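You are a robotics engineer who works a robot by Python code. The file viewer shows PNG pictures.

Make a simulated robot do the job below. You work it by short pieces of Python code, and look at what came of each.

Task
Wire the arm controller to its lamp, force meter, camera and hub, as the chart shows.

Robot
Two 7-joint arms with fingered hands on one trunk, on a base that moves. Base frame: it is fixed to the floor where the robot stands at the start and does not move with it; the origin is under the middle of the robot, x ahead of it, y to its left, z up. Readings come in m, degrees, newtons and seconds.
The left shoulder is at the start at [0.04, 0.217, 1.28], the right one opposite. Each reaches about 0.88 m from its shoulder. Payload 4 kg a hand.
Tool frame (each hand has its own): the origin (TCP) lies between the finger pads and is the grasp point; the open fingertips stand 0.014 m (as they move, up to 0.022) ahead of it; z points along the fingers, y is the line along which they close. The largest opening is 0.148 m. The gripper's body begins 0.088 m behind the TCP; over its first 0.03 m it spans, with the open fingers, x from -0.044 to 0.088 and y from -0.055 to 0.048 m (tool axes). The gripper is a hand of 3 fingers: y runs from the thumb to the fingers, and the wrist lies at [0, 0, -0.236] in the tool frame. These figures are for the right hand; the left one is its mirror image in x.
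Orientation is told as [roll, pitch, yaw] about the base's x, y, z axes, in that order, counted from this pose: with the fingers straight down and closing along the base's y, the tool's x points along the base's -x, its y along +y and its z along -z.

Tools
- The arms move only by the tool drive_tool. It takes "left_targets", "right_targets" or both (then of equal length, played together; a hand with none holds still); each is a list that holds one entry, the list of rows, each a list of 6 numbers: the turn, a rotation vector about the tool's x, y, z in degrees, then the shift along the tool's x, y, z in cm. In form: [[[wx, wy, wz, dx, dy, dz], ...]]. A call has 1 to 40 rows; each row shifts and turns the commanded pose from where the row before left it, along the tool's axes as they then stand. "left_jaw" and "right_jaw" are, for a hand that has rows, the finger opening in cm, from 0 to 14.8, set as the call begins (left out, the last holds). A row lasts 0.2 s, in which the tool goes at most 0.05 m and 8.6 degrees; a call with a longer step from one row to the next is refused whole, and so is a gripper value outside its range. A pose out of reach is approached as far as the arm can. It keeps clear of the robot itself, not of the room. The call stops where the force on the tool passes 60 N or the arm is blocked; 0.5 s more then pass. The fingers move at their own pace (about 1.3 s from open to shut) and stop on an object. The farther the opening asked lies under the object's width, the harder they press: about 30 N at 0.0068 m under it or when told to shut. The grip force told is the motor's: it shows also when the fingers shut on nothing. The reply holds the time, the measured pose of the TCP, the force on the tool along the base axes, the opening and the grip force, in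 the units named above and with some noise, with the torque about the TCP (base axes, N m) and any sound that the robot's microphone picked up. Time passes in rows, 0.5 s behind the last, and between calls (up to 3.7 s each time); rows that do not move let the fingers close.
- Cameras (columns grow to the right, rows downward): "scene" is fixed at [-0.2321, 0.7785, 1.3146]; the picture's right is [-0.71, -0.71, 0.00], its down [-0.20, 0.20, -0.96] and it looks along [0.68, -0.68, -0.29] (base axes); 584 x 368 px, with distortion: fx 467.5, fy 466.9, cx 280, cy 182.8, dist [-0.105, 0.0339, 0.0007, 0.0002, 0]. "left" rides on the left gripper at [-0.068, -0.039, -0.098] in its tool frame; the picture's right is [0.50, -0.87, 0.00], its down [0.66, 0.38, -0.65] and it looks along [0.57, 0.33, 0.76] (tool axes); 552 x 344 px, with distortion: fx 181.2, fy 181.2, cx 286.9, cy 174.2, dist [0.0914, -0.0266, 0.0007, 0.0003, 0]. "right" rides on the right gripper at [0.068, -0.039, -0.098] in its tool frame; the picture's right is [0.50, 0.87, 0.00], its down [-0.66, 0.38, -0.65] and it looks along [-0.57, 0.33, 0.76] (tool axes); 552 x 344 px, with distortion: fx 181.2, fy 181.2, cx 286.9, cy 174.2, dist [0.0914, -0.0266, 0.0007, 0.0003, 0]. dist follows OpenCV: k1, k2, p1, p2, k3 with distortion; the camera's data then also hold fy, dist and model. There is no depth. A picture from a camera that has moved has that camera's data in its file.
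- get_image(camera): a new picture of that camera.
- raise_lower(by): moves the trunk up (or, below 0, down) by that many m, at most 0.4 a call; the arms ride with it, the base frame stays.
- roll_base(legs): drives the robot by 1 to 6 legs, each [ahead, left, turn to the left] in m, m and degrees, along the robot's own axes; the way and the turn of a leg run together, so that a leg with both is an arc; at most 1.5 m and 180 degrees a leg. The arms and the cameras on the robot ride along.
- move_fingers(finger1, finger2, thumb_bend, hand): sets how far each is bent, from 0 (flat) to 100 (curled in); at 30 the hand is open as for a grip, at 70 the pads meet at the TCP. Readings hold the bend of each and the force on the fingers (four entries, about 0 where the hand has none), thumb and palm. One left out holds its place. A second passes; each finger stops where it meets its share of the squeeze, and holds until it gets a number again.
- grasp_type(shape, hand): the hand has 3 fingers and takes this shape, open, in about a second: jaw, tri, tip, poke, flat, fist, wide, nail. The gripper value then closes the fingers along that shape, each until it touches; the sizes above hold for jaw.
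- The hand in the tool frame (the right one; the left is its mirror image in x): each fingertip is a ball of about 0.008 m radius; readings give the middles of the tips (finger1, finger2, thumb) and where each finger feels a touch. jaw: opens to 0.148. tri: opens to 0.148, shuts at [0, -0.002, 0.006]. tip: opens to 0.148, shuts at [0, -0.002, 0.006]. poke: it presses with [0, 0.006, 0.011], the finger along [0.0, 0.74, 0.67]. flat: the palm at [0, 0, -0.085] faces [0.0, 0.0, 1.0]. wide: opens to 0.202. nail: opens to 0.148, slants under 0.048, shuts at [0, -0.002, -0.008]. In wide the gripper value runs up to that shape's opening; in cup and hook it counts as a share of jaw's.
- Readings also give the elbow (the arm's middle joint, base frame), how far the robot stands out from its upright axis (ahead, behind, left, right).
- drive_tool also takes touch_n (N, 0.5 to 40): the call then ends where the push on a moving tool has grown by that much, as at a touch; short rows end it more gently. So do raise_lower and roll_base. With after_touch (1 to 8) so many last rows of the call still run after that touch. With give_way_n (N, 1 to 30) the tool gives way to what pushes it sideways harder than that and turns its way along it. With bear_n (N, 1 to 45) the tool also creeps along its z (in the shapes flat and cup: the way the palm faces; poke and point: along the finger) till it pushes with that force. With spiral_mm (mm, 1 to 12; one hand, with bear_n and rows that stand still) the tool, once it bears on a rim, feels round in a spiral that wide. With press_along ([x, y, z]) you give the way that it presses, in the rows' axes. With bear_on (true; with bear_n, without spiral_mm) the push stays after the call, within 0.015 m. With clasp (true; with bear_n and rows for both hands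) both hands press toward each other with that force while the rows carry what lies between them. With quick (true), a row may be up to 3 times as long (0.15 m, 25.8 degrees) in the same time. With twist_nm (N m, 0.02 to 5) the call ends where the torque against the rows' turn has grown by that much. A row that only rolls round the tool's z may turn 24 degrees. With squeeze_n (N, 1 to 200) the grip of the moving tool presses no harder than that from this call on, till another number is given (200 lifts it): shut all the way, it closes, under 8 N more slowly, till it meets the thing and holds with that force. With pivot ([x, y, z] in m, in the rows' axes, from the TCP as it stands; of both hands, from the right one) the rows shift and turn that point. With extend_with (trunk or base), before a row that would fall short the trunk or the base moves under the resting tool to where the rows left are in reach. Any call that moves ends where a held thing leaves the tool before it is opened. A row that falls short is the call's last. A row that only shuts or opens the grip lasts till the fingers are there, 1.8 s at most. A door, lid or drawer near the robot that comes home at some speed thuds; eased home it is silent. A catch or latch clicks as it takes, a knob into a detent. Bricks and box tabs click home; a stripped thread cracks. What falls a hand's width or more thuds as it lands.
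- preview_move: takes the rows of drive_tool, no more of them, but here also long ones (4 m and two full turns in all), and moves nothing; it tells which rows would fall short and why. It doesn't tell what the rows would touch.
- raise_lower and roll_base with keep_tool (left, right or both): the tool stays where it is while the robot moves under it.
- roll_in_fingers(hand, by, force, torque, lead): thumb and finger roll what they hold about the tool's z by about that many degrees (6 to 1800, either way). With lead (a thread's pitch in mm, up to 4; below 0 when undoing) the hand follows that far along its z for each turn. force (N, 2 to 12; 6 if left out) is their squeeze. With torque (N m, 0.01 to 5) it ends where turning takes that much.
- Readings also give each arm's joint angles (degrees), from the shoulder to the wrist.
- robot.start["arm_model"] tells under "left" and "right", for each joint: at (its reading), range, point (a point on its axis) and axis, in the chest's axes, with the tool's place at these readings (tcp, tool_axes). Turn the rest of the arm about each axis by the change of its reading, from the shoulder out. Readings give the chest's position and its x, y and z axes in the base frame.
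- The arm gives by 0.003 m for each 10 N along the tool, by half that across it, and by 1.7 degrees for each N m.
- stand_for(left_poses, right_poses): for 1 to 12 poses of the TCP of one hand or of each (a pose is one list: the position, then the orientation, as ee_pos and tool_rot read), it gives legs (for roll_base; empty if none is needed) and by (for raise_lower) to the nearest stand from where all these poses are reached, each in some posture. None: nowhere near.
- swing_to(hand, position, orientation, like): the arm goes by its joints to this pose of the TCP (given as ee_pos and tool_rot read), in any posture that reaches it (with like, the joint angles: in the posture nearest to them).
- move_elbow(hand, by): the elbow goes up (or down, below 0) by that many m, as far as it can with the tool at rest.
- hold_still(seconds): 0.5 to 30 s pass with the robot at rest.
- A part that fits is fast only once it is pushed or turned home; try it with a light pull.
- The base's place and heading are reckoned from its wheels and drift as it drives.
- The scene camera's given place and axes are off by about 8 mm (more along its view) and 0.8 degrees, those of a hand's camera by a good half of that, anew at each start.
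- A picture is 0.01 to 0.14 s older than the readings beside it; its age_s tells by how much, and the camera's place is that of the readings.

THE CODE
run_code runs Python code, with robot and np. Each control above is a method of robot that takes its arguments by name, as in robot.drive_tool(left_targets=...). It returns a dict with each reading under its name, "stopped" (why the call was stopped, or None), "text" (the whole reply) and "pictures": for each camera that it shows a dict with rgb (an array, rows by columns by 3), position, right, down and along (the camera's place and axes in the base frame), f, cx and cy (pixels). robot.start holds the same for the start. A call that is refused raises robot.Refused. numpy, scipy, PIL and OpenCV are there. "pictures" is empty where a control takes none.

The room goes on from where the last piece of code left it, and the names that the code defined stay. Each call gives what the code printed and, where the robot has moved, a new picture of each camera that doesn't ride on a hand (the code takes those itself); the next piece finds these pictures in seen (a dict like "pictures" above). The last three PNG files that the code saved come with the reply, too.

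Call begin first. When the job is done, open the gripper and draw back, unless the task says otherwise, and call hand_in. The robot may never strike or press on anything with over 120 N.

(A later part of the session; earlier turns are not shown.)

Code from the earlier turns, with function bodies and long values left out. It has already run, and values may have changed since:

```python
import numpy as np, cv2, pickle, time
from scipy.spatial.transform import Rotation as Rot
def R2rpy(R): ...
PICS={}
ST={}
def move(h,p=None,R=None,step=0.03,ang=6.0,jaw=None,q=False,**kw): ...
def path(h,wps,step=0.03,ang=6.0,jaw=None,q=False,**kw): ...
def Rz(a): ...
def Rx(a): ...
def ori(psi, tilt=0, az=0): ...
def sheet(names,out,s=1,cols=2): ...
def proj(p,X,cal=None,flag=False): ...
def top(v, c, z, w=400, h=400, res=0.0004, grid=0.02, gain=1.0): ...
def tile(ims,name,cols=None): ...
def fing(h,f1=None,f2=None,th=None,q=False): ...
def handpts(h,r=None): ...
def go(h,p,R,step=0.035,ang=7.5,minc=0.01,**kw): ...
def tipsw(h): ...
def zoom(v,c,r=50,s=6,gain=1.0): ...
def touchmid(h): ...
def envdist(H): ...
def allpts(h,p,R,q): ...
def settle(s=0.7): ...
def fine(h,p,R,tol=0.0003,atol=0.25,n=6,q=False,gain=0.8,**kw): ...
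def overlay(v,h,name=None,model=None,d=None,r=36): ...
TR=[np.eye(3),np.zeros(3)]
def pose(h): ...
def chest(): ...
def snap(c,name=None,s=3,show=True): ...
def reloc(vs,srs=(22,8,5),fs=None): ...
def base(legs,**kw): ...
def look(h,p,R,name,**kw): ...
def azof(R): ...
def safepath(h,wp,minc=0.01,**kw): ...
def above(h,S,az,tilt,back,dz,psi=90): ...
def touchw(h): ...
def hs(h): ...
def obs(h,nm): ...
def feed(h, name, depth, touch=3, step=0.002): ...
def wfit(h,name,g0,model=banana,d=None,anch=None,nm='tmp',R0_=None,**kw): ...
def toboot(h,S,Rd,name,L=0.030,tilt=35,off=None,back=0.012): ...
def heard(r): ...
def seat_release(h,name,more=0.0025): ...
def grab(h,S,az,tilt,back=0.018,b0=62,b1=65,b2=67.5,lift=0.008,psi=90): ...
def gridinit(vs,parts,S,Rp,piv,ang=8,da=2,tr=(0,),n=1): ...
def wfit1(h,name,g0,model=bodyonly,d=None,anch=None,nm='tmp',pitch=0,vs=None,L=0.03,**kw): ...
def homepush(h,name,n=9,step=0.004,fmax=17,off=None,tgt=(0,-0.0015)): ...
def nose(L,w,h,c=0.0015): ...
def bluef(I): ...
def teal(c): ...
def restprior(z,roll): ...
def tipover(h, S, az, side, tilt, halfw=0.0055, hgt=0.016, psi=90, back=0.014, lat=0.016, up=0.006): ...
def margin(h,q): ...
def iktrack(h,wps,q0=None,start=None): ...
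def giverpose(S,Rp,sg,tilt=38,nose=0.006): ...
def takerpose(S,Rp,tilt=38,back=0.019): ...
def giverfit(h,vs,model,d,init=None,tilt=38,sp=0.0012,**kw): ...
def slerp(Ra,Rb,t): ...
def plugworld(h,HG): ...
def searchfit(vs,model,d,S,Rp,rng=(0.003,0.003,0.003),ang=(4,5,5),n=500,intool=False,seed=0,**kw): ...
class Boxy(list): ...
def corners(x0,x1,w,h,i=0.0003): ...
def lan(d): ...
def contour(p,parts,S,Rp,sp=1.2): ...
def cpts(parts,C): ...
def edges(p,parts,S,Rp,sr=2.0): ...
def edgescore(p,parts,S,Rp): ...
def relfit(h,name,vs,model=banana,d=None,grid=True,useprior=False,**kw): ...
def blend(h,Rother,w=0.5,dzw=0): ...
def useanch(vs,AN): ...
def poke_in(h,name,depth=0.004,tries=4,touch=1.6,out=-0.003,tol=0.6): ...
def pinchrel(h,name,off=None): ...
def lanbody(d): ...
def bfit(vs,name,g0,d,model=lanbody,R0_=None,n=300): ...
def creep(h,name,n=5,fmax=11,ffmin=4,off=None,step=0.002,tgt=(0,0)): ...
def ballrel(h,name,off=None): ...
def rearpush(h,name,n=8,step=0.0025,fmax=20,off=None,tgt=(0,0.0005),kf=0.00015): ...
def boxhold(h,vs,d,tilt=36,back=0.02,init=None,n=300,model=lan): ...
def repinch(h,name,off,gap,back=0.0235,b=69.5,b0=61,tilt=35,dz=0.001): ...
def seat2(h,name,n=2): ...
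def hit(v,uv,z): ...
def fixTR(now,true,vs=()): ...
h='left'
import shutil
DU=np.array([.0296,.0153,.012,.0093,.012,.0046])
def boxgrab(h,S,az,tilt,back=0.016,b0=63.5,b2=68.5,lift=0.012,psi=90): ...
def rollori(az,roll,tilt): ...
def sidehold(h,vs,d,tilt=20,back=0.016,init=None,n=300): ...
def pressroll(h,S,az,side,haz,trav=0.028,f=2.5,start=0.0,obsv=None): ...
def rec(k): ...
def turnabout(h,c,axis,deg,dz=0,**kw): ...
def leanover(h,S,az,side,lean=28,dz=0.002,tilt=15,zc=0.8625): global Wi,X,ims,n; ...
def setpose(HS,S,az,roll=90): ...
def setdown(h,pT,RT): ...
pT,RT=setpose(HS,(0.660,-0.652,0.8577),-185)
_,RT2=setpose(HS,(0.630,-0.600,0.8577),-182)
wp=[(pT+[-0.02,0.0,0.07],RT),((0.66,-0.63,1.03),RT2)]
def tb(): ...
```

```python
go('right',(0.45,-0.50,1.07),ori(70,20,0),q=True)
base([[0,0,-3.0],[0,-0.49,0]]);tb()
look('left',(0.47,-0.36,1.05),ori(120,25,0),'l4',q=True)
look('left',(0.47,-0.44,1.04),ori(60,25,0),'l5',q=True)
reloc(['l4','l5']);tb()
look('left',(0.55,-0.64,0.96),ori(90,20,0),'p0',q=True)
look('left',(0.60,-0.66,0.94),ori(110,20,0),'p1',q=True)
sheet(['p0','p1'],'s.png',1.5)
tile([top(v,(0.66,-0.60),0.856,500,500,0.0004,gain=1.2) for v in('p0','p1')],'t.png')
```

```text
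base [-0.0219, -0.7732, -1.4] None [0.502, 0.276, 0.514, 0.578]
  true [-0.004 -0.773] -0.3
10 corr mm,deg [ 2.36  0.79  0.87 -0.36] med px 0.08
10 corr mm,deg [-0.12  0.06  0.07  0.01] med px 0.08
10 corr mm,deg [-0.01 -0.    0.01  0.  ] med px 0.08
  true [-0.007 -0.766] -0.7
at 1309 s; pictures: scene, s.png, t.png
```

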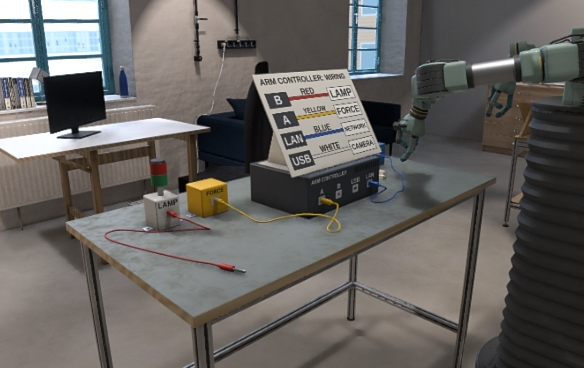

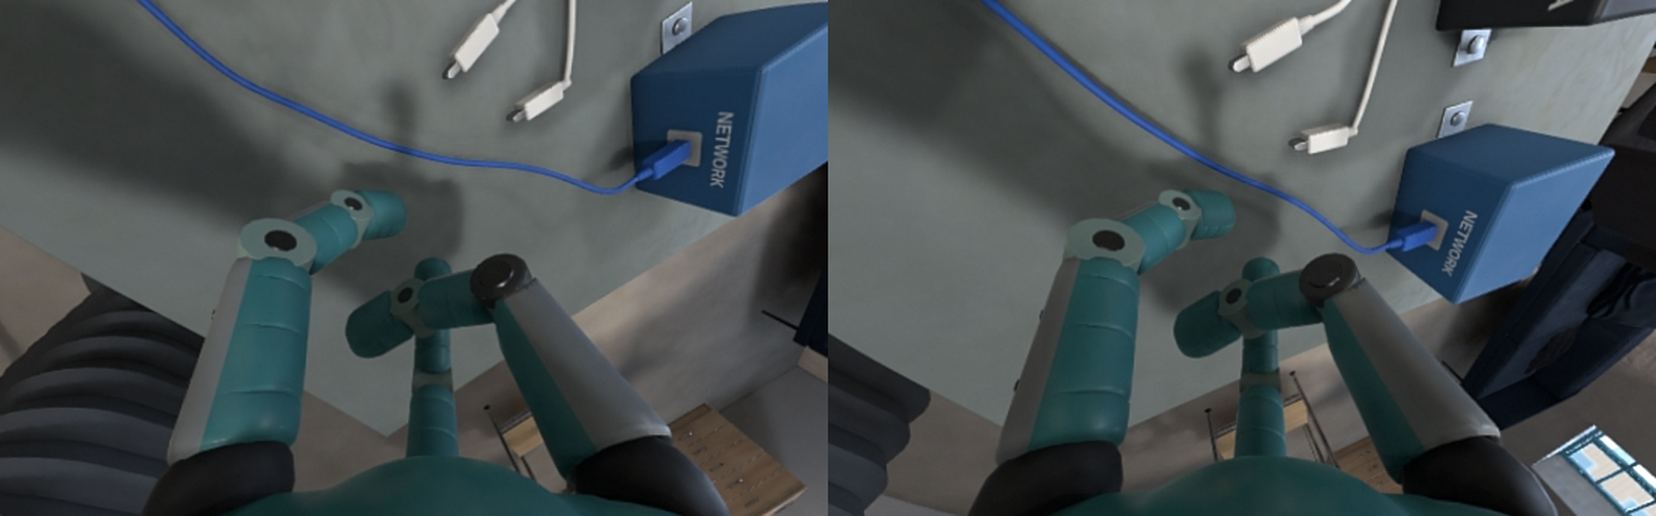

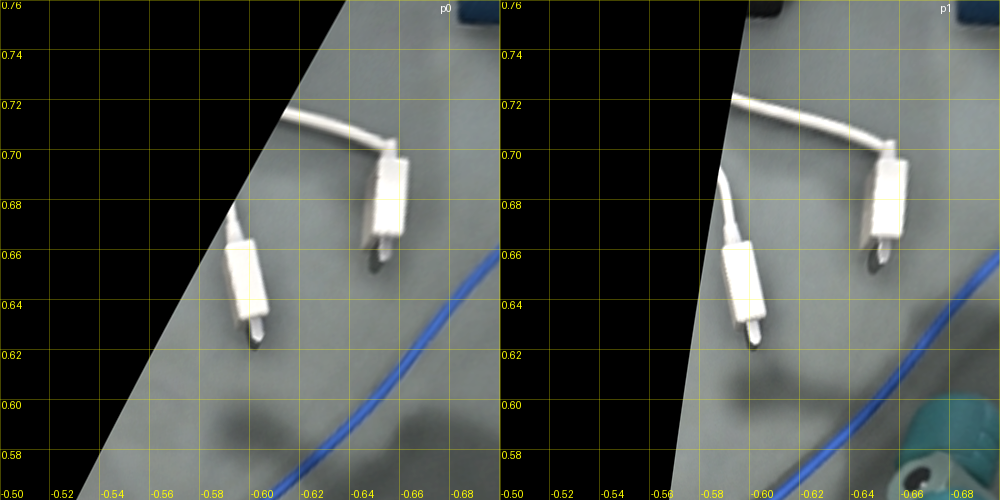

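```python
W1,R1,_=searchfit(['p0','p1'],lan,DU,np.array([0.632,-0.601,0.8577]),Rz(-168)@Rx(90),rng=(0.003,0.003,0.003),ang=(1,6,1),n=300,prior=restprior(0.8577,1));a1=azof(R1)
shutil.copy('fit.png','fit1.png')
W2,R2,_=searchfit(['p0','p1'],lan,DU,np.array([0.664,-0.652,0.8577]),Rz(-184)@Rx(90),rng=(0.003,0.003,0.003),ang=(1,6,1),n=300,prior=restprior(0.8577,1));a2=azof(R2)
print(a1,a2)
def hp(h,tips):
    old=ST[h+'_fingertips'];ST[h+'_fingertips']=tips;H=handpts(h);ST[h+'_fingertips']=old;return H
HL=hp('left',[[-0.0115,0.0055,0.006],[0.0115,0.0055,0.006],[0,0.028,-0.038]])
for nm,tips in(('open61',[[0.0215,0.012,0.006],[-0.0215,0.012,0.006],[0,0.028,-0.038]]),('shut',[[0.013,0.007,0.007],[-0.013,0.007,0.007],[0,0.028,-0.038]])):
  HR=hp('right',tips)
  for nose,back in((0.006,0.019),(-0.005,0.022),(-0.006,0.021),(-0.007,0.020)):
    S=np.zeros(3);Rp=np.eye(3);pg,Rg=giverpose(S,Rp,-1,38,nose);pt,Rt=takerpose(S,Rp,38,back)
    A=HL[:,:3]@Rg.T+pg;B=HR[:,:3]@Rt.T+pt;D=np.linalg.norm(A[:,None]-B[None],axis=2)-HL[:,3][:,None]-HR[:,3][None];i,j=np.unravel_index(D.argmin(),D.shape)
    print(nm,nose,back,D.min().round(4),i,j)
for SH in((0.47,-0.545,1.0),(0.47,-0.58,0.98),(0.50,-0.60,0.98)):
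  for az in(70,60):
    Rp=Rz(az)@Rx(5);pg,Rg=giverpose(np.array(SH),Rp,-1,38,-0.006);pt,Rt=takerpose(np.array(SH),Rp,38,0.021)
    pk,Rk=above('left',W1,a1-180,38,-0.006,0.0)
    qL,mL,eL=iktrack('left',[(pk,Rk),(pk+[-0.02,0,0.08],Rk),(pg,Rg)]);qR,mR,eR=iktrack('right',[(pt+[0,-0.05,0.06],Rt),(pt,Rt)])
    print(SH,az,qL.round(),round(mL),round(eL,4),envdist(allpts('left',pg,Rg,qL)),'|',qR.round(),round(mR),round(eR,4),envdist(allpts('right',pt,Rt,qR)))
```

```text
S [ 629.5 -600.2  857.9] dir [-0.9787 -0.2053 -0.001 ] d [29.6 15.3 12.   9.3 12.   4.6] n [104, 107] med px 0.12 sd [0.47 0.34 0.45 0.39 0.26 0.48] shift [[0.5, 0.5], [-0.2, -0.3]]
S [ 660.7 -651.2  857.8] dir [-0.9965  0.0832 -0.0058] d [29.6 15.3 12.   9.3 12.   4.6] n [103, 104] med px 0.14 sd [0.61 0.53 0.47 0.5  0.36 0.49] shift [[0.3, 0.2], [-0.1, -0.1]]
-168.1537756811923 175.2260126086739
open61 0.006 0.019 0.022 6 6
open61 -0.005 0.022 0.016 6 6
open61 -0.006 0.021 0.0146 6 6
open61 -0.007 0.02 0.0134 6 6
shut 0.006 0.019 0.0146 0 6
shut -0.005 0.022 0.0083 0 6
shut -0.006 0.021 0.0069 0 6
shut -0.007 0.02 0.0056 0 6
(0.47, -0.545, 1.0) 70 [  88.   60. -147.  103.  -99.  -61.  -69.] 0 0.0002 ('ctrl', 0.096) | [  68.    3.  -77.   91.   84.  -74. -144.] 11 0.0002 ('chart', 0.123)
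(0.47, -0.545, 1.0) 60 [  87.   59. -143.   94. -115.  -65.  -51.] 4 0.0002 ('ctrl', 0.088) | [  69.    2.  -80.   95.   76.  -77. -126.] 11 0.0002 ('chart', 0.128)
(0.47, -0.58, 0.98) 70 [  85.   55. -147.  104.  -90.  -63.  -76.] 0 0.0002 ('table', 0.079) | [  66.    8.  -78.   95.   83.  -72. -146.] 11 0.0002 ('table', 0.118)
(0.47, -0.58, 0.98) 60 [  85.   53. -146.   95. -105.  -66.  -59.] 1 0.0002 ('table', 0.079) | [  67.    7.  -81.  100.   74.  -75. -127.] 10 0.0002 ('table', 0.118)
(0.5, -0.6, 0.98) 70 [  85.   49. -147.  100.  -86.  -64.  -75.] 0 0.0002 ('table', 0.079) | [  67.   10.  -77.   91.   87.  -71. -153.] 12 0.0002 ('table', 0.118)
(0.5, -0.6, 0.98) 60 [  85.   48. -144.   91. -103.  -66.  -58.] 3 0.0002 ('ctrl', 0.066) | [  67.   10.  -79.   96.   77.  -73. -135.] 12 0.0002 ('table', 0.118)
at 1309 s; pictures: fit1.png, fit.png
```

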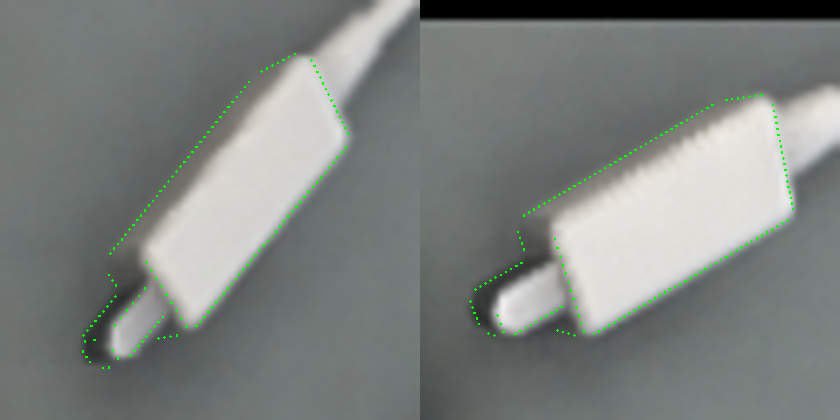

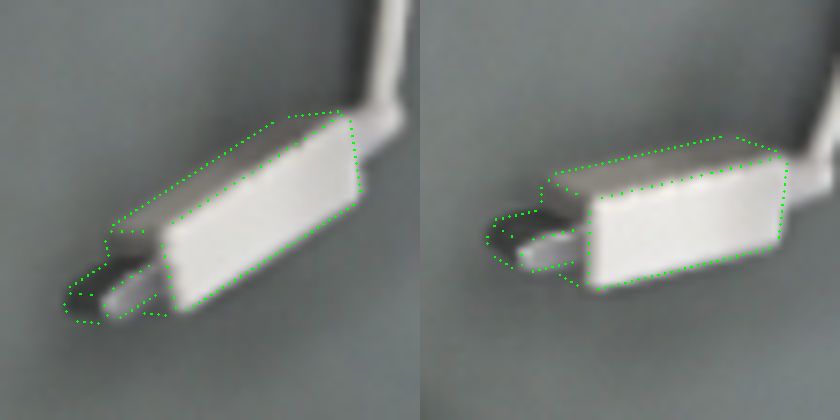

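```python
h='left'
fing(h,63.5,63.5,q=True)
p,R=above(h,W1,a1-180,38,-0.0055,0.03)
safepath(h,[(p+[0,0,0.02],R),(p,R)],minc=0.01);settle(0.5);snap(h,'p2',show=False)
Wt,Rt_,_=searchfit(['p2'],lan,DU,W1,R1,rng=(0.002,0.0003,0.002),ang=(1,3,1),n=200,prior=restprior(0.8577,1));print(Wt,azof(Rt_))
sheet(['p2'],'s.png',1.5,1)
```

```text
hand ('chart', 0.027) arm ('chart', 0.124) other arm 0.27 ik err 0.0 q [  74.   28. -101.   87.   57.  -78.  -67.]
left t 1312.0 pos [ 0.6285 -0.6147  0.8985] rpy [-37.6, 0.1, 101.0] F [0.5, 0.4, 0.4] T [0.01, -0.03, -0.02] open 0.0357 g 0.2 | stopped: None
S [ 630.3 -600.3  857.7] dir [-0.9769 -0.2139  0.0016] d [29.6 15.3 12.   9.3 12.   4.6] n [73] med px 0.09 sd [0.22 0.26 0.45 1.   0.59 0.56] shift [[0.0, 0.0]]
[ 0.6303 -0.6003  0.8577] -167.64856088249584
at 1313 s; pictures: scene, fit.png, s.png
```

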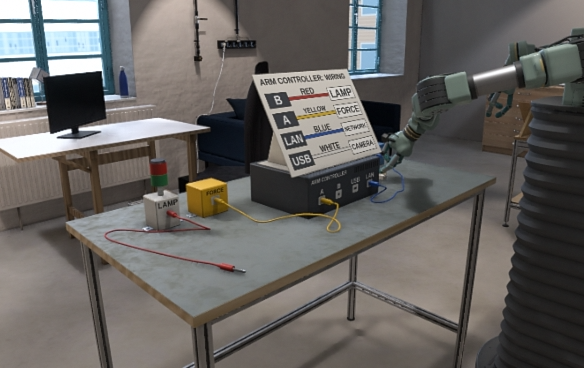

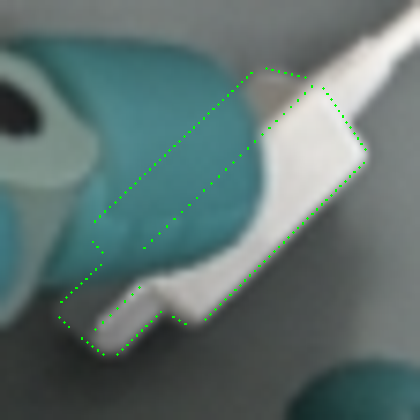

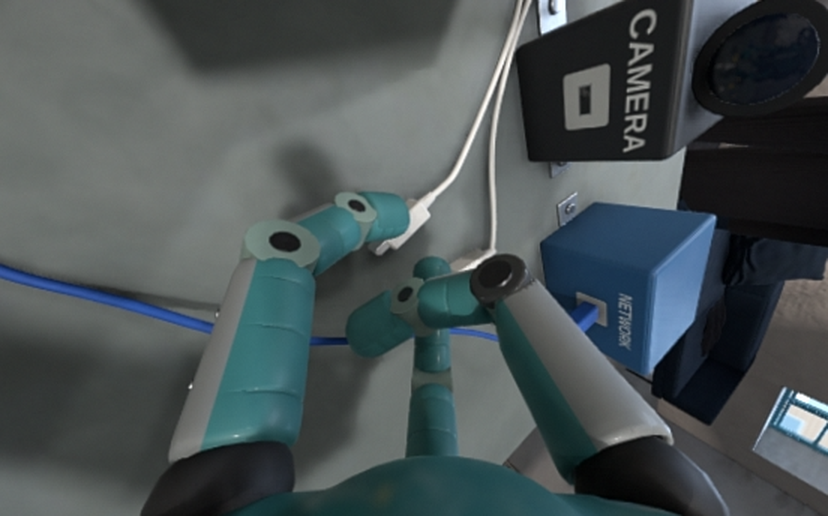

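```python
W1=(W1+Wt)/2
boxgrab(h,W1,a1-180,38,back=-0.0058,b2=68.6)
snap(h,'p3',show=False)
def giverhold(h,vs,d,tilt=38,at=-0.006,init=None,n=300):
    Gp=touchmid(h);Rn=ori(90,tilt,180).T@Rx(90)
    S,Rp=(Gp-Rn[:,0]*at-Rn[:,1]*0.002,Rn) if init is None else init[:2]
    pr=lambda S,R:np.r_[(R.T@(Gp-S))[2]/0.0007,(R.T@(Gp-S))[1]/0.005]
    S,Rp,_=searchfit(vs,lan,d,S,Rp,rng=(0.003,0.003,0.001),ang=(4,4,10),n=n,intool=True,prior=pr)
    print('pinch',(Rp.T@(Gp-S)*1000).round(1),'vs nominal',Rot.from_matrix(Rn.T@Rp).as_euler('xyz',degrees=True).round(1));return S,Rp
HG=giverhold(h,['p3'],DU)
```

```text
>> ['stopped in row 10 (left hand): the force on the tool changed by as much as was asked; the commanded pose now l']
down err [-0.9  0.5  0.7] tips z [0.8591 0.8593] F [0.32, 0.27, 2.09] ff [0.0, 1.3, 0.1]
tips z [0.8613 0.8594] off [-1.1  0.3  1.6]
  ff [8.1, 8.2] bend [68.0, 67.0] tips [[-11.2, 4.2, 5.9], [12.1, 4.7, 7.6]] touch [[-5.8, 6.8, 6.4], [6.3, 5.5, 6.8]] sep 12.2 z [0.8622, 0.8627] F [0.3, 0.0, -1.0]
  ff [8.1, 8.1] bend [68.0, 67.0] tips [[-11.4, 5.9, 6.3], [12.0, 5.7, 7.1]] touch [[-5.2, 6.3, 6.2], [7.0, 5.3, 6.3]] sep 12.2 z [0.8736, 0.8741] F [0.0, 0.2, -0.7]
S [-0.1 12.2  6.5] dir [ 0.0232  0.8091 -0.5872] d [29.6 15.3 12.   9.3 12.   4.6] n [100] med px 0.11 sd [0.59 0.44 0.81 0.9  1.37 2.09] shift [[-0.0, -0.0]]
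pinch [-5.   4.  -1.1] vs nominal [-0.3  1.3 -2. ]
at 1322 s; pictures: scene, fit.png
```

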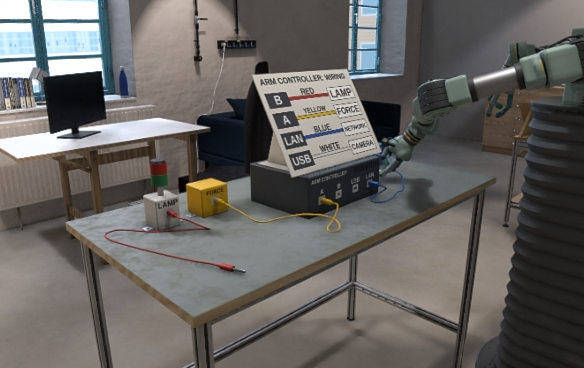

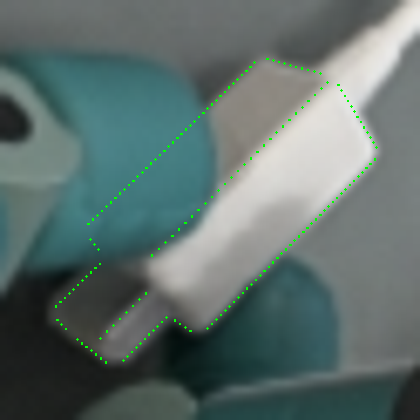

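```python
def holdpose(HG,S,Rw): R=Rw@HG[1].T;return np.array(S,float)-R@HG[0],R
SH=np.array([0.485,-0.58,0.99]);RpH=Rz(66)@Rx(5)
pg0,Rg0=giverpose(SH,RpH,-1,38,-0.005)
opts=[holdpose(HG,SH,RpH@Rx(a)) for a in(0,180)]
pg,Rg=min(opts,key=lambda o:Rot.from_matrix(o[1].T@Rg0).magnitude());print(pg,pg0,R2rpy(Rg))
t,R=pose(h)
wp=[(t+[-0.01,0,0.03],R),((0.56,-0.61,0.96),slerp(R,Rg,0.25)),((0.51,-0.60,0.985),slerp(R,Rg,0.65)),(pg,Rg)]
print(iktrack(h,wp))
safepath(h,wp,minc=0.012,step=0.012,ang=4);settle(0.5);hs(h);print(ST[h+'_joint angles'],ST[h+'_elbow'])
snap(h,'p4',show=False);HG=giverhold(h,['p4'],DU,init=HG)
sheet(['p4'],'s.png',1.5,1)
```

```text
[ 0.4712 -0.5805  0.9909] [ 0.4753 -0.5807  0.9907] [-21.9927 -84.5136 -38.0361]
(array([  87.625 ,   54.6035, -147.    ,  102.0982,  -94.8523,  -59.9625,  -72.1444]), 0.0, np.float64(0.00019954673945707241))
hand ('table', 0.018) arm ('table', 0.103) other arm 0.281 ik err 0.0002 q [  88.   55. -147.  102.  -95.  -60.  -72.]
left t 1330.3 pos [ 0.4623 -0.5905  0.9904] rpy [-22.2, -85.0, -38.8] F [-0.5, 0.5, -0.2] T [-0.02, 0.01, -0.02] open 0.0352 g 7.6 | stopped: None
  ff [8.0, 8.1] bend [68.0, 67.0] tips [[-11.4, 5.9, 6.3], [12.0, 5.7, 7.1]] touch [[-4.7, 6.4, 5.8], [6.6, 5.7, 5.7]] sep 11.3 z [0.9953, 0.984] F [-0.4, -0.2, -0.8]
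[74.9, 62.4, -125.6, 102.5, -112.2, -47.5, -67.9] [0.2093, -0.2486, 1.217]
S [ 1.5 12.3  5.4] dir [ 0.009   0.7617 -0.6479] d [29.6 15.3 12.   9.3 12.   4.6] n [98] med px 0.17 sd [0.53 0.38 0.81 1.09 0.96 1.4 ] shift [[0.0, 0.0]]
pinch [-5.   3.7  0.7] vs nominal [-2.4  0.5  2.4]
at 1331 s; pictures: scene, fit.png, s.png
```

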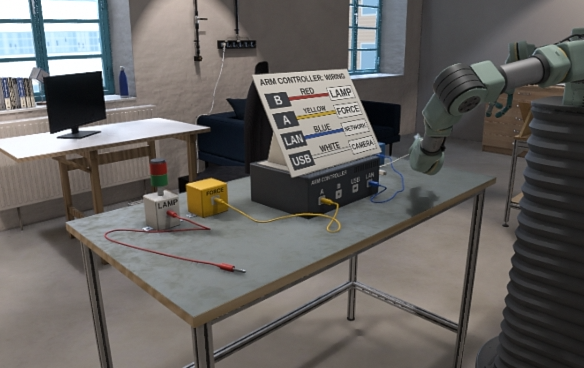

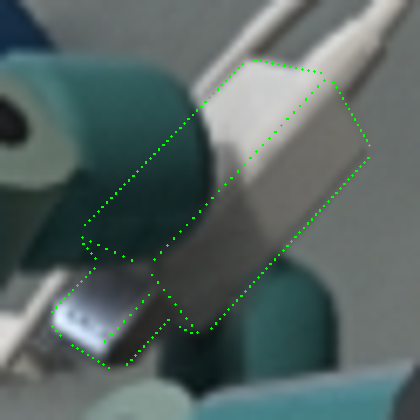

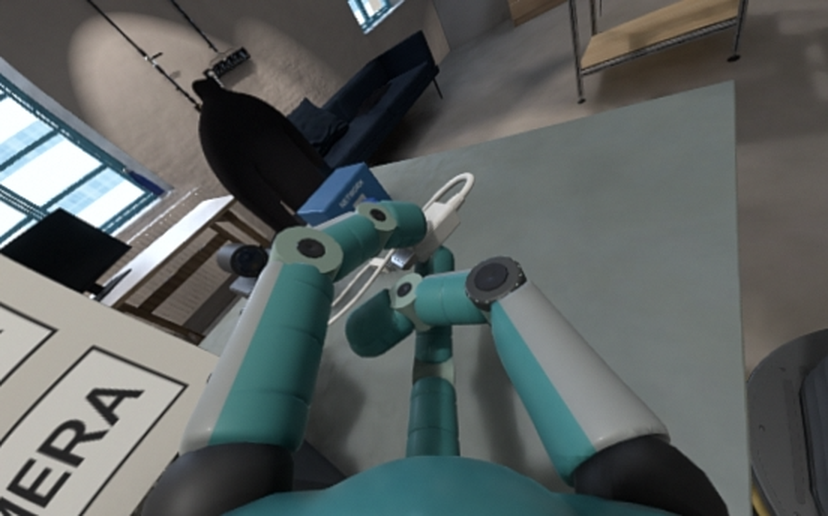

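```python
Sw,Rw=plugworld('left',HG);print(Sw,Rot.from_matrix(Rw).as_euler('xyz',degrees=True))
fing('right',62,62,q=True)
pt,Rt=takerpose(Sw,Rw,38,0.022)
up=Rw[:,2]*0.04-Rw[:,0]*0.012
wp=[((0.47,-0.82,1.09),slerp(pose('right')[1],Rt,0.5)),(pt+up+[0,-0.05,0.03],Rt),(pt+up,Rt)]
safepath('right',wp,minc=0.012);settle(0.5)
snap('right','p5',show=False);snap('left','p6',show=False)
sheet(['p5','p6'],'s.png',1.5)
S2,R2_,_=searchfit(['p5','p6'],lan,DU,Sw,Rw,rng=(0.002,0.002,0.002),ang=(3,3,3),n=200,shs=1.5);print(S2-Sw,Rot.from_matrix(Rw.T@R2_).as_euler('xyz',degrees=True))
print(ST['right_joint angles'])
```

```text
[ 0.4844 -0.5752  0.9889] [ 2.3433 -1.055  70.2019]
hand ('chart', 0.154) arm ('table', 0.259) other arm 0.029 ik err 0.0001 q [  70.    9.  -75.   98.   86.  -76. -144.]
right t 1336.6 pos [ 0.4663 -0.6201  1.037 ] rpy [-39.0, -2.2, 159.5] F [-0.5, -0.5, -0.6] T [-0.02, -0.01, 0.01] open 0.0367 g 0.0 | stopped: None
S [ 484.3 -574.9  989.3] dir [0.3382 0.941  0.0095] d [29.6 15.3 12.   9.3 12.   4.6] n [51, 107] med px 0.17 sd [0.8  0.88 0.87 1.04 0.48 0.51] shift [[-1.4, 0.0], [0.1, -0.9]]
[-0.0001  0.0003  0.0005] [-6.3288  0.5137  0.0101]
[70.4, 9.6, -75.7, 99.4, 85.5, -76.6, -142.5]
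at 1337 s; pictures: scene, s.png, fit.png
```

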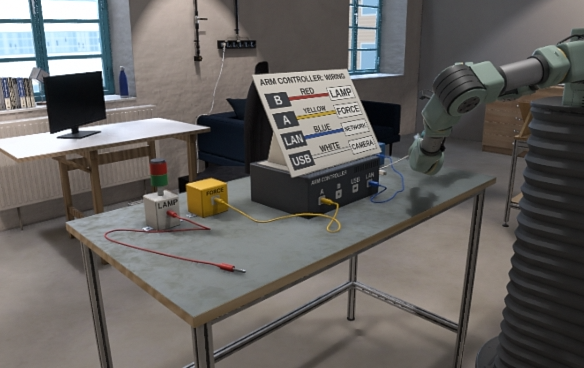

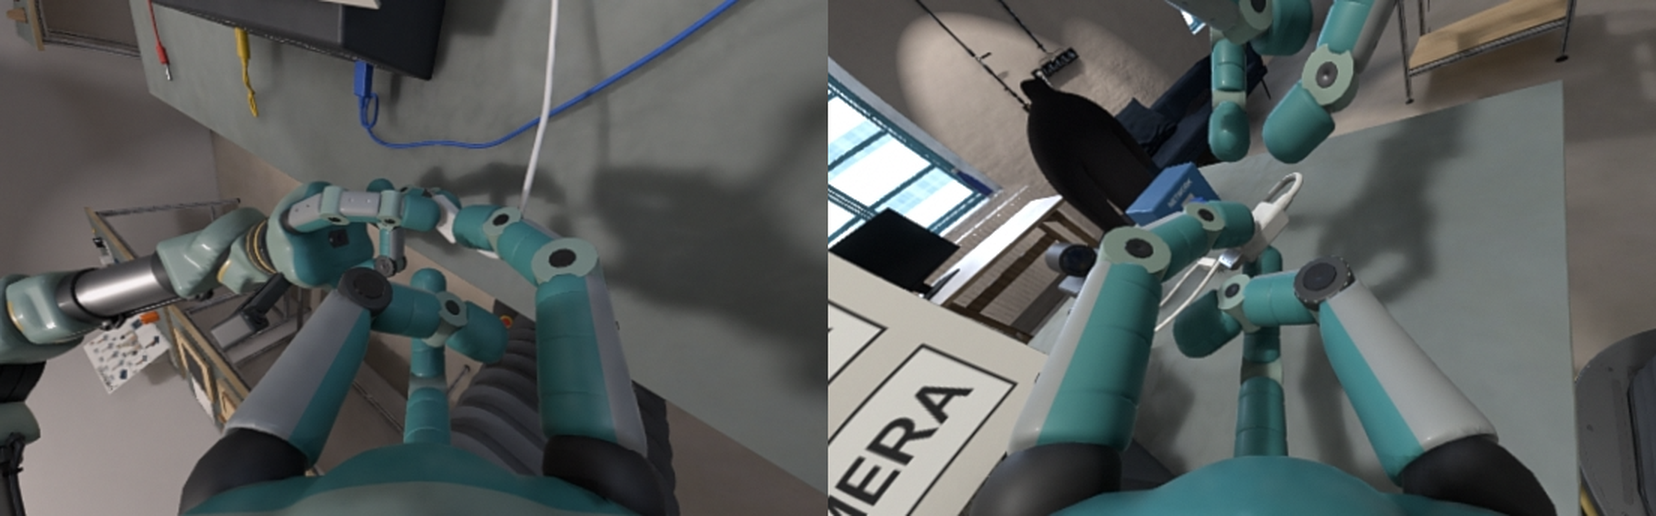

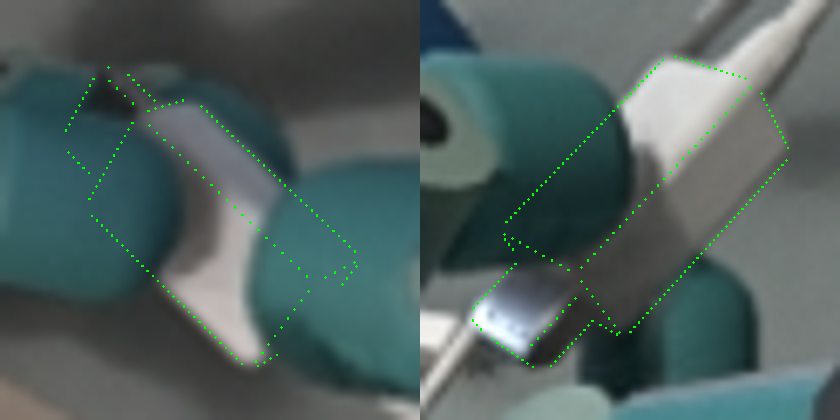

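```python
Sw=(Sw+S2)/2;Rw=slerp(Rw,R2_,0.5)
pt,Rt=takerpose(Sw,Rw,38,0.0225)
r=path('right',[(pt+Rw[:,2]*0.015-Rw[:,0]*0.005,Rt),(pt,Rt)],step=0.003,touch_n=2.5,q=True);print(r['stopped'])
fine('right',pt,Rt,tol=0.0009,atol=1,n=4,touch_n=2.5)
hs('left');hs('right')
print('right tips in plug frame',((tipsw('right')[:2]-Sw)@Rw*1000).round(1))
snap('right','p7',show=False);snap('left','p8',show=False)
S3,R3,_=searchfit(['p7','p8'],lan,DU,Sw,Rw,rng=(0.002,0.002,0.002),ang=(3,3,3),n=200,shs=1.5);print(S3-Sw,Rot.from_matrix(Rw.T@R3).as_euler('xyz',degrees=True))
tile([zoom(v,proj(PICS[v],Sw-Rw[:,0]*0.018),r=45,s=6,gain=1.2) for v in('p7','p8')],'z.png')
```

```text
None
fine [np.float64(1.6), np.float64(2.0), np.float64(0.8)] err mm [-0.48  0.51  0.4 ] deg 0.3
  ff [8.0, 8.2] bend [68.0, 67.0] tips [[-11.4, 5.7, 5.6], [12.0, 5.7, 7.1]] touch [[-4.7, 6.3, 5.7], [6.8, 6.8, 5.4]] sep 11.5 z [0.995, 0.9835] F [0.1, -0.3, 0.0]
  ff [0.0, 0.0] bend [62.0, 62.0] tips [[20.0, 11.4, 6.1], [-20.6, 11.9, 6.1]] touch None sep None z [None, None] F [-0.8, -0.1, -0.6]
right tips in plug frame [[-25.8 -19.4  -1.2]
 [-26.2  21.2  -1.7]]
S [ 484.6 -576.1  988.9] dir [0.3459 0.9383 0.0002] d [29.6 15.3 12.   9.3 12.   4.6] n [68, 104] med px 0.15 sd [0.74 0.8  0.74 1.01 0.4  0.42] shift [[-0.1, 0.5], [-0.6, -0.0]]
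[ 0.0002 -0.0011 -0.0002] [-1.8139  0.7961 -0.4504]
at 1348 s; pictures: scene, fit.png, z.png
```

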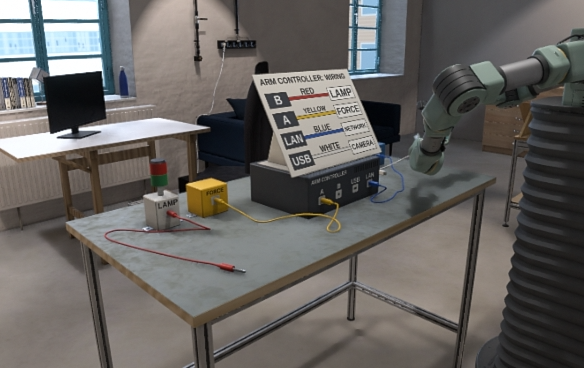

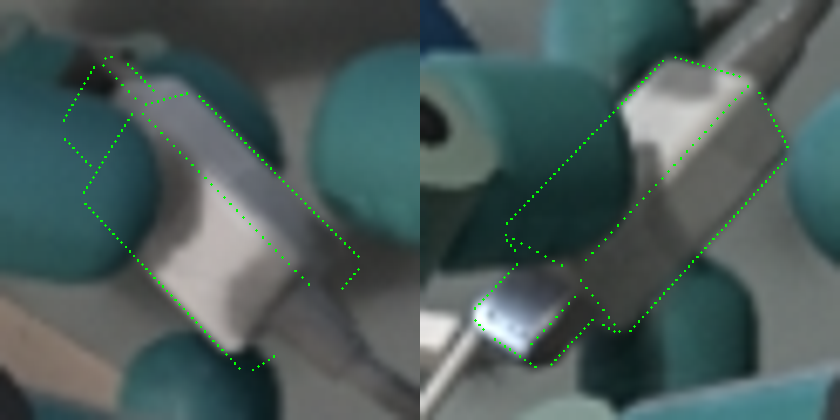

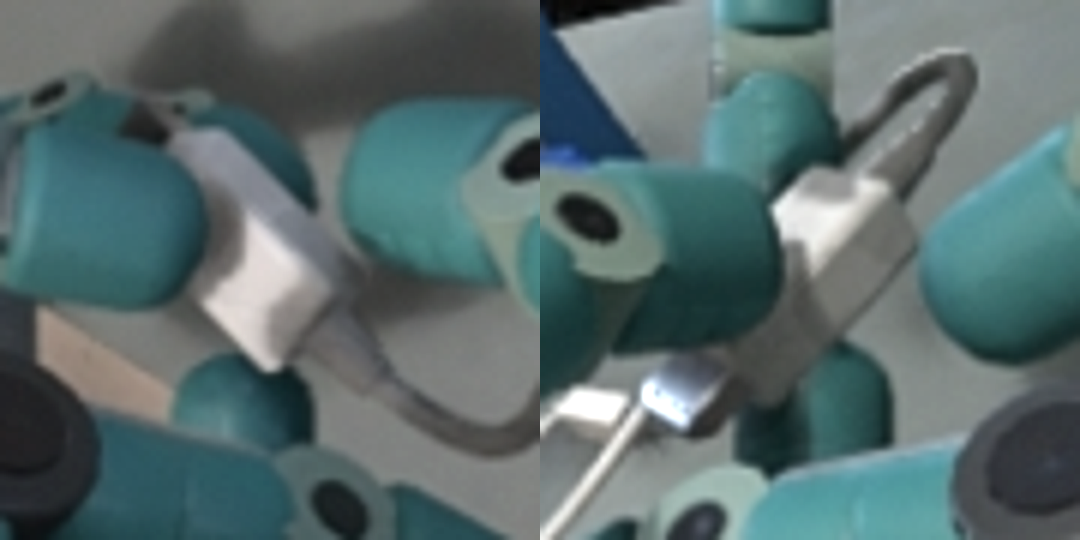

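```python
S0_,R0f=Sw.copy(),Rw.copy()
S4,R4,_=searchfit(['p7'],lan,DU,Sw+Rw[:,0]*0.002,Rw,rng=(0.003,0.002,0.002),ang=(2,2,2),n=400,prior=lambda S,R:np.r_[(S-S0_)/0.002,Rot.from_matrix(R0f.T@R).as_rotvec(degrees=True)/2]);print((S4-Sw)@Rw*1000,Rot.from_matrix(Rw.T@R4).as_euler('xyz',degrees=True))
pt,Rt=takerpose(S4,Rw,38,0.022)
fine('right',pt,Rt,tol=0.0009,atol=1,n=4,touch_n=2.5)
fing('right',67.4,67.4,q=True);settle(0.5);hs('right');hs('left')
print('touch in plug frame',((np.array(touchw('right')[:2])-S4)@Rw*1000).round(1))
snap('right','p9',show=False);snap('left','p10',show=False)
tile([zoom(v,proj(PICS[v],Sw-Rw[:,0]*0.018),r=45,s=6,gain=1.2) for v in('p9','p10')],'z.png')
```

```text
S [ 485.6 -573.8  989.9] dir [ 0.3368  0.9416 -0.0033] d [29.6 15.3 12.   9.3 12.   4.6] n [98] med px 0.1 sd [0.26 0.35 0.6  1.   0.86 0.69] shift [[-0.0, -0.0]]
[ 1.6362 -0.7806  0.7546] [1.0368 0.9878 0.1093]
fine [np.float64(2.3), np.float64(2.4), np.float64(1.3), np.float64(1.2)] err mm [1.26 0.21 0.7 ] deg 0.29
  ff [9.7, 9.5] bend [66.0, 66.0] tips [[12.8, 5.3, 6.5], [-13.6, 6.2, 6.7]] touch [[8.3, 6.1, 6.9], [-7.8, 5.8, 5.7]] sep 16.1 z [0.9896, 0.9905] F [-0.7, -1.3, 0.4]
  ff [3.5, 2.4] bend [66.0, 67.0] tips [[-13.5, 5.3, 8.1], [11.2, 6.0, 5.6]] touch [[-7.4, 5.8, 7.9], [5.0, 5.9, 5.9]] sep 12.6 z [0.9976, 0.9854] F [0.0, 1.5, 0.6]
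touch in plug frame [[-20.2  -8.6  -0.1]
 [-20.8   7.5   1. ]]
at 1356 s; pictures: scene, fit.png, z.png
```

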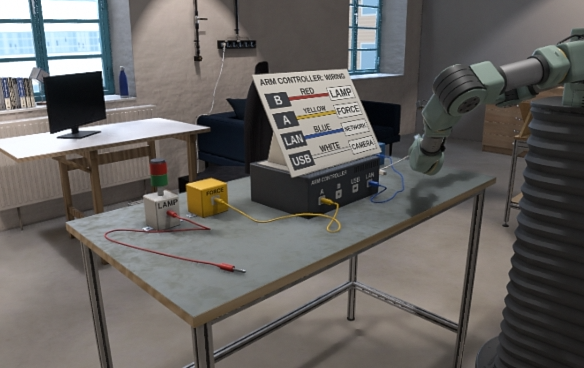

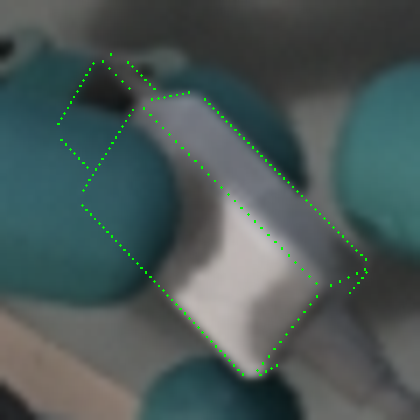

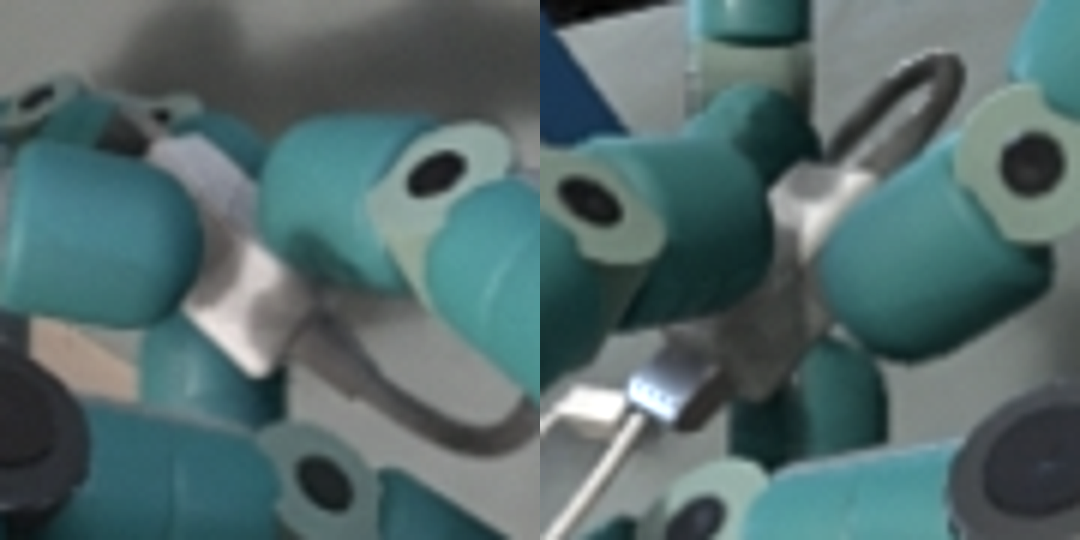

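```python
fing('left',62,62,q=True);hs('right')
t,R=pose('left');d=-R[:,2]*0.7+Rw[:,0]*0.5
move('left',t+d*0.04,R,step=0.006,q=True);move('left',t+d*0.075,R,step=0.012,q=True);settle(0.5);hs('right')
h='right';vs=obs(h,'q0')
t,R=pose(h);init=(R.T@(S4-t),R.T@R4)
boxhold(h,vs[:1],DU,tilt=38,init=init)
tile([overlay(v,h,None,lan,DU,r=45) for v in vs],'ov.png');sheet(vs,'s.png',1.5)
```

```text
ff [9.4, 9.2] bend [67.0, 66.0] tips [[12.8, 5.3, 6.5], [-13.6, 6.2, 6.7]] touch [[7.3, 5.8, 6.5], [-8.8, 6.6, 5.6]] sep 16.1 z [0.9902, 0.9901] F [-0.3, 0.4, 0.5]
  ff [9.5, 9.3] bend [67.0, 66.0] tips [[12.8, 5.3, 6.5], [-13.6, 6.2, 6.7]] touch [[8.6, 5.9, 6.1], [-8.4, 6.1, 7.0]] sep 17.0 z [0.9915, 0.9905] F [0.6, 0.4, -0.1]
S [ -2.4 -13.   17.1] dir [-0.0712 -0.7698  0.6344] d [29.6 15.3 12.   9.3 12.   4.6] n [108] med px 0.13 sd [0.38 0.18 0.59 1.22 0.94 0.76] shift [[-0.0, 0.0]]
tip(tool) mm [ -3.1 -20.2  23. ] roll 3.5 pitch-up -1.5 yaw 4.1
pinch [-21.5  -1.2  -3.9]
at 1362 s; pictures: scene, fit.png, ov.png, s.png
```

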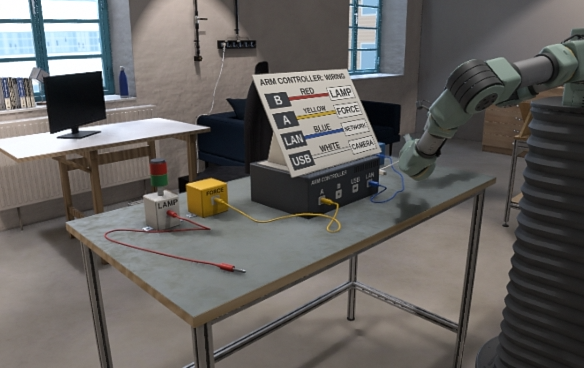

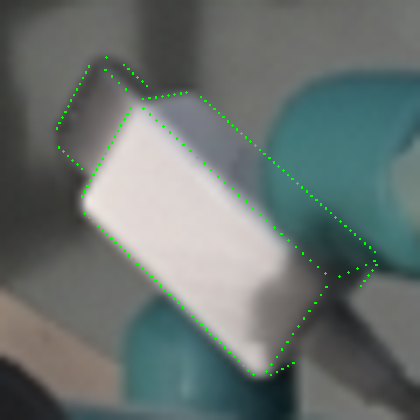

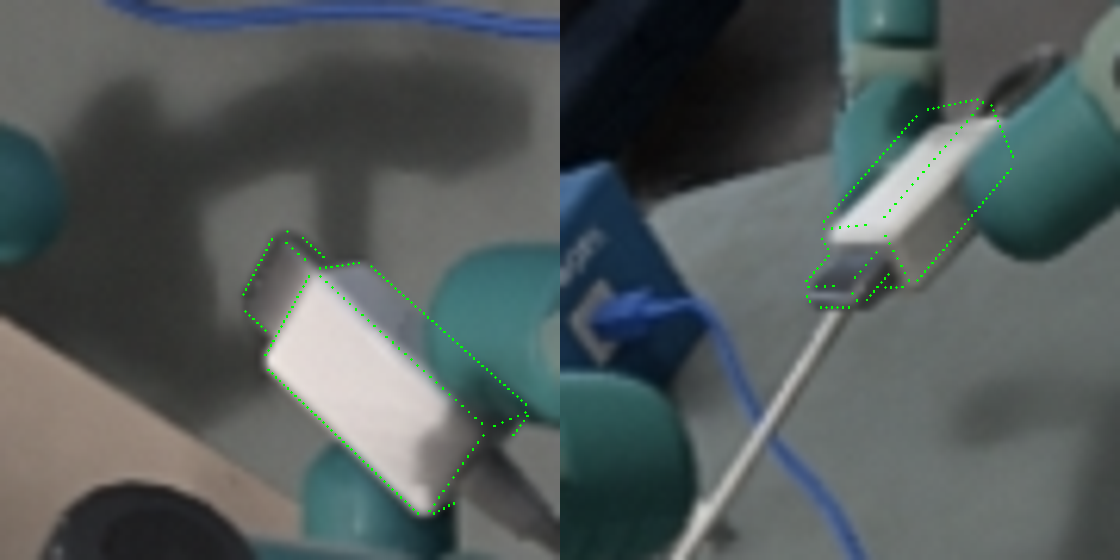

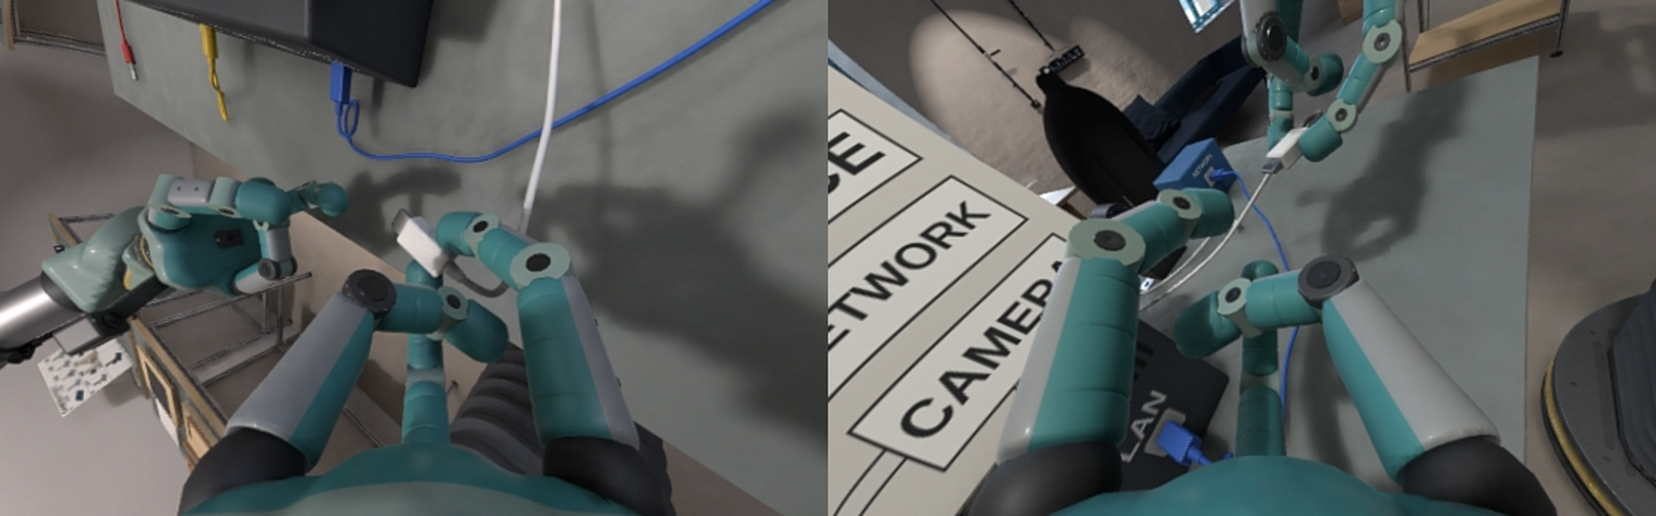

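```python
t,R=pose('left');Rl1=ori(120,25,0)
wp=[(t+[-0.01,0.05,0.02],R),((0.44,-0.42,1.04),slerp(R,Rl1,0.5)),((0.45,-0.36,1.05),Rl1)]
safepath('left',wp,minc=0.012);print(ST['left_joint angles'])
safepath(h,[((0.46,-0.60,0.97),ori(90,38,30))],minc=0.012,step=0.012,ang=4);hs(h)
base([[0,0.17,0]],touch_n=4);hs(h);print(pose(h)[0])
base([[0,0.36,0]],keep_tool='right');hs(h);print(pose(h)[0]);tb()
snap(h,'q1',show=False);snap('left','q2',show=False);sheet(['q1','q2'],'s.png',1.5)
```

```text
hand ('nplug', 0.068) arm ('yloop', 0.106) other arm 0.084 ik err 0.0001 q [  99.   80. -104.  123.   93.  -80.  -80.]
left t 1368.1 pos [ 0.4419 -0.3722  1.0497] rpy [-22.2, 11.9, 116.9] F [0.4, 0.2, 0.1] T [-0.02, 0.02, 0.01] open 0.0366 g 0.2 | stopped: None
[93.3, 81.3, -96.9, 123.8, 93.3, -81.7, -79.6]
hand ('table', 0.103) arm ('table', 0.191) other arm 0.173 ik err 0.0 q [  60.   -1.  -83.  103.   61. -106.  -82.]
right t 1370.9 pos [ 0.4494 -0.613   0.9698] rpy [-38.2, 0.1, 119.3] F [-0.3, -0.2, -0.9] T [0.03, 0.02, 0.0] open 0.0364 g 9.6 | stopped: None
  ff [9.3, 9.4] bend [67.0, 66.0] tips [[12.8, 5.3, 6.5], [-13.6, 6.2, 6.7]] touch [[7.4, 6.8, 6.0], [-9.6, 6.0, 6.9]] sep 17.0 z [0.9613, 0.961] F [-0.3, -0.2, -0.9]
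base [-0.0175, -0.6065, -1.3] None [0.492, 0.276, 0.646, 0.276]
  ff [9.4, 9.3] bend [67.0, 66.0] tips [[12.8, 5.3, 6.5], [-13.6, 6.2, 6.7]] touch [[7.7, 5.8, 6.1], [-9.5, 5.6, 5.3]] sep 17.2 z [0.961, 0.9617] F [-0.1, -0.3, 0.1]
[ 0.4626 -0.4296  0.9694]
base [-0.0095, -0.2504, -1.7] None [0.492, 0.276, 0.642, 0.583]
  ff [9.3, 9.1] bend [67.0, 66.0] tips [[12.8, 5.3, 6.5], [-13.7, 4.9, 5.5]] touch [[6.9, 5.5, 5.9], [-9.1, 6.6, 6.8]] sep 16.1 z [0.9612, 0.9598] F [0.2, 0.0, 0.4]
[ 0.4602 -0.4369  0.9693]
  true [ 0.001 -0.24 ] -1.1
at 1382 s; pictures: scene, s.png
```

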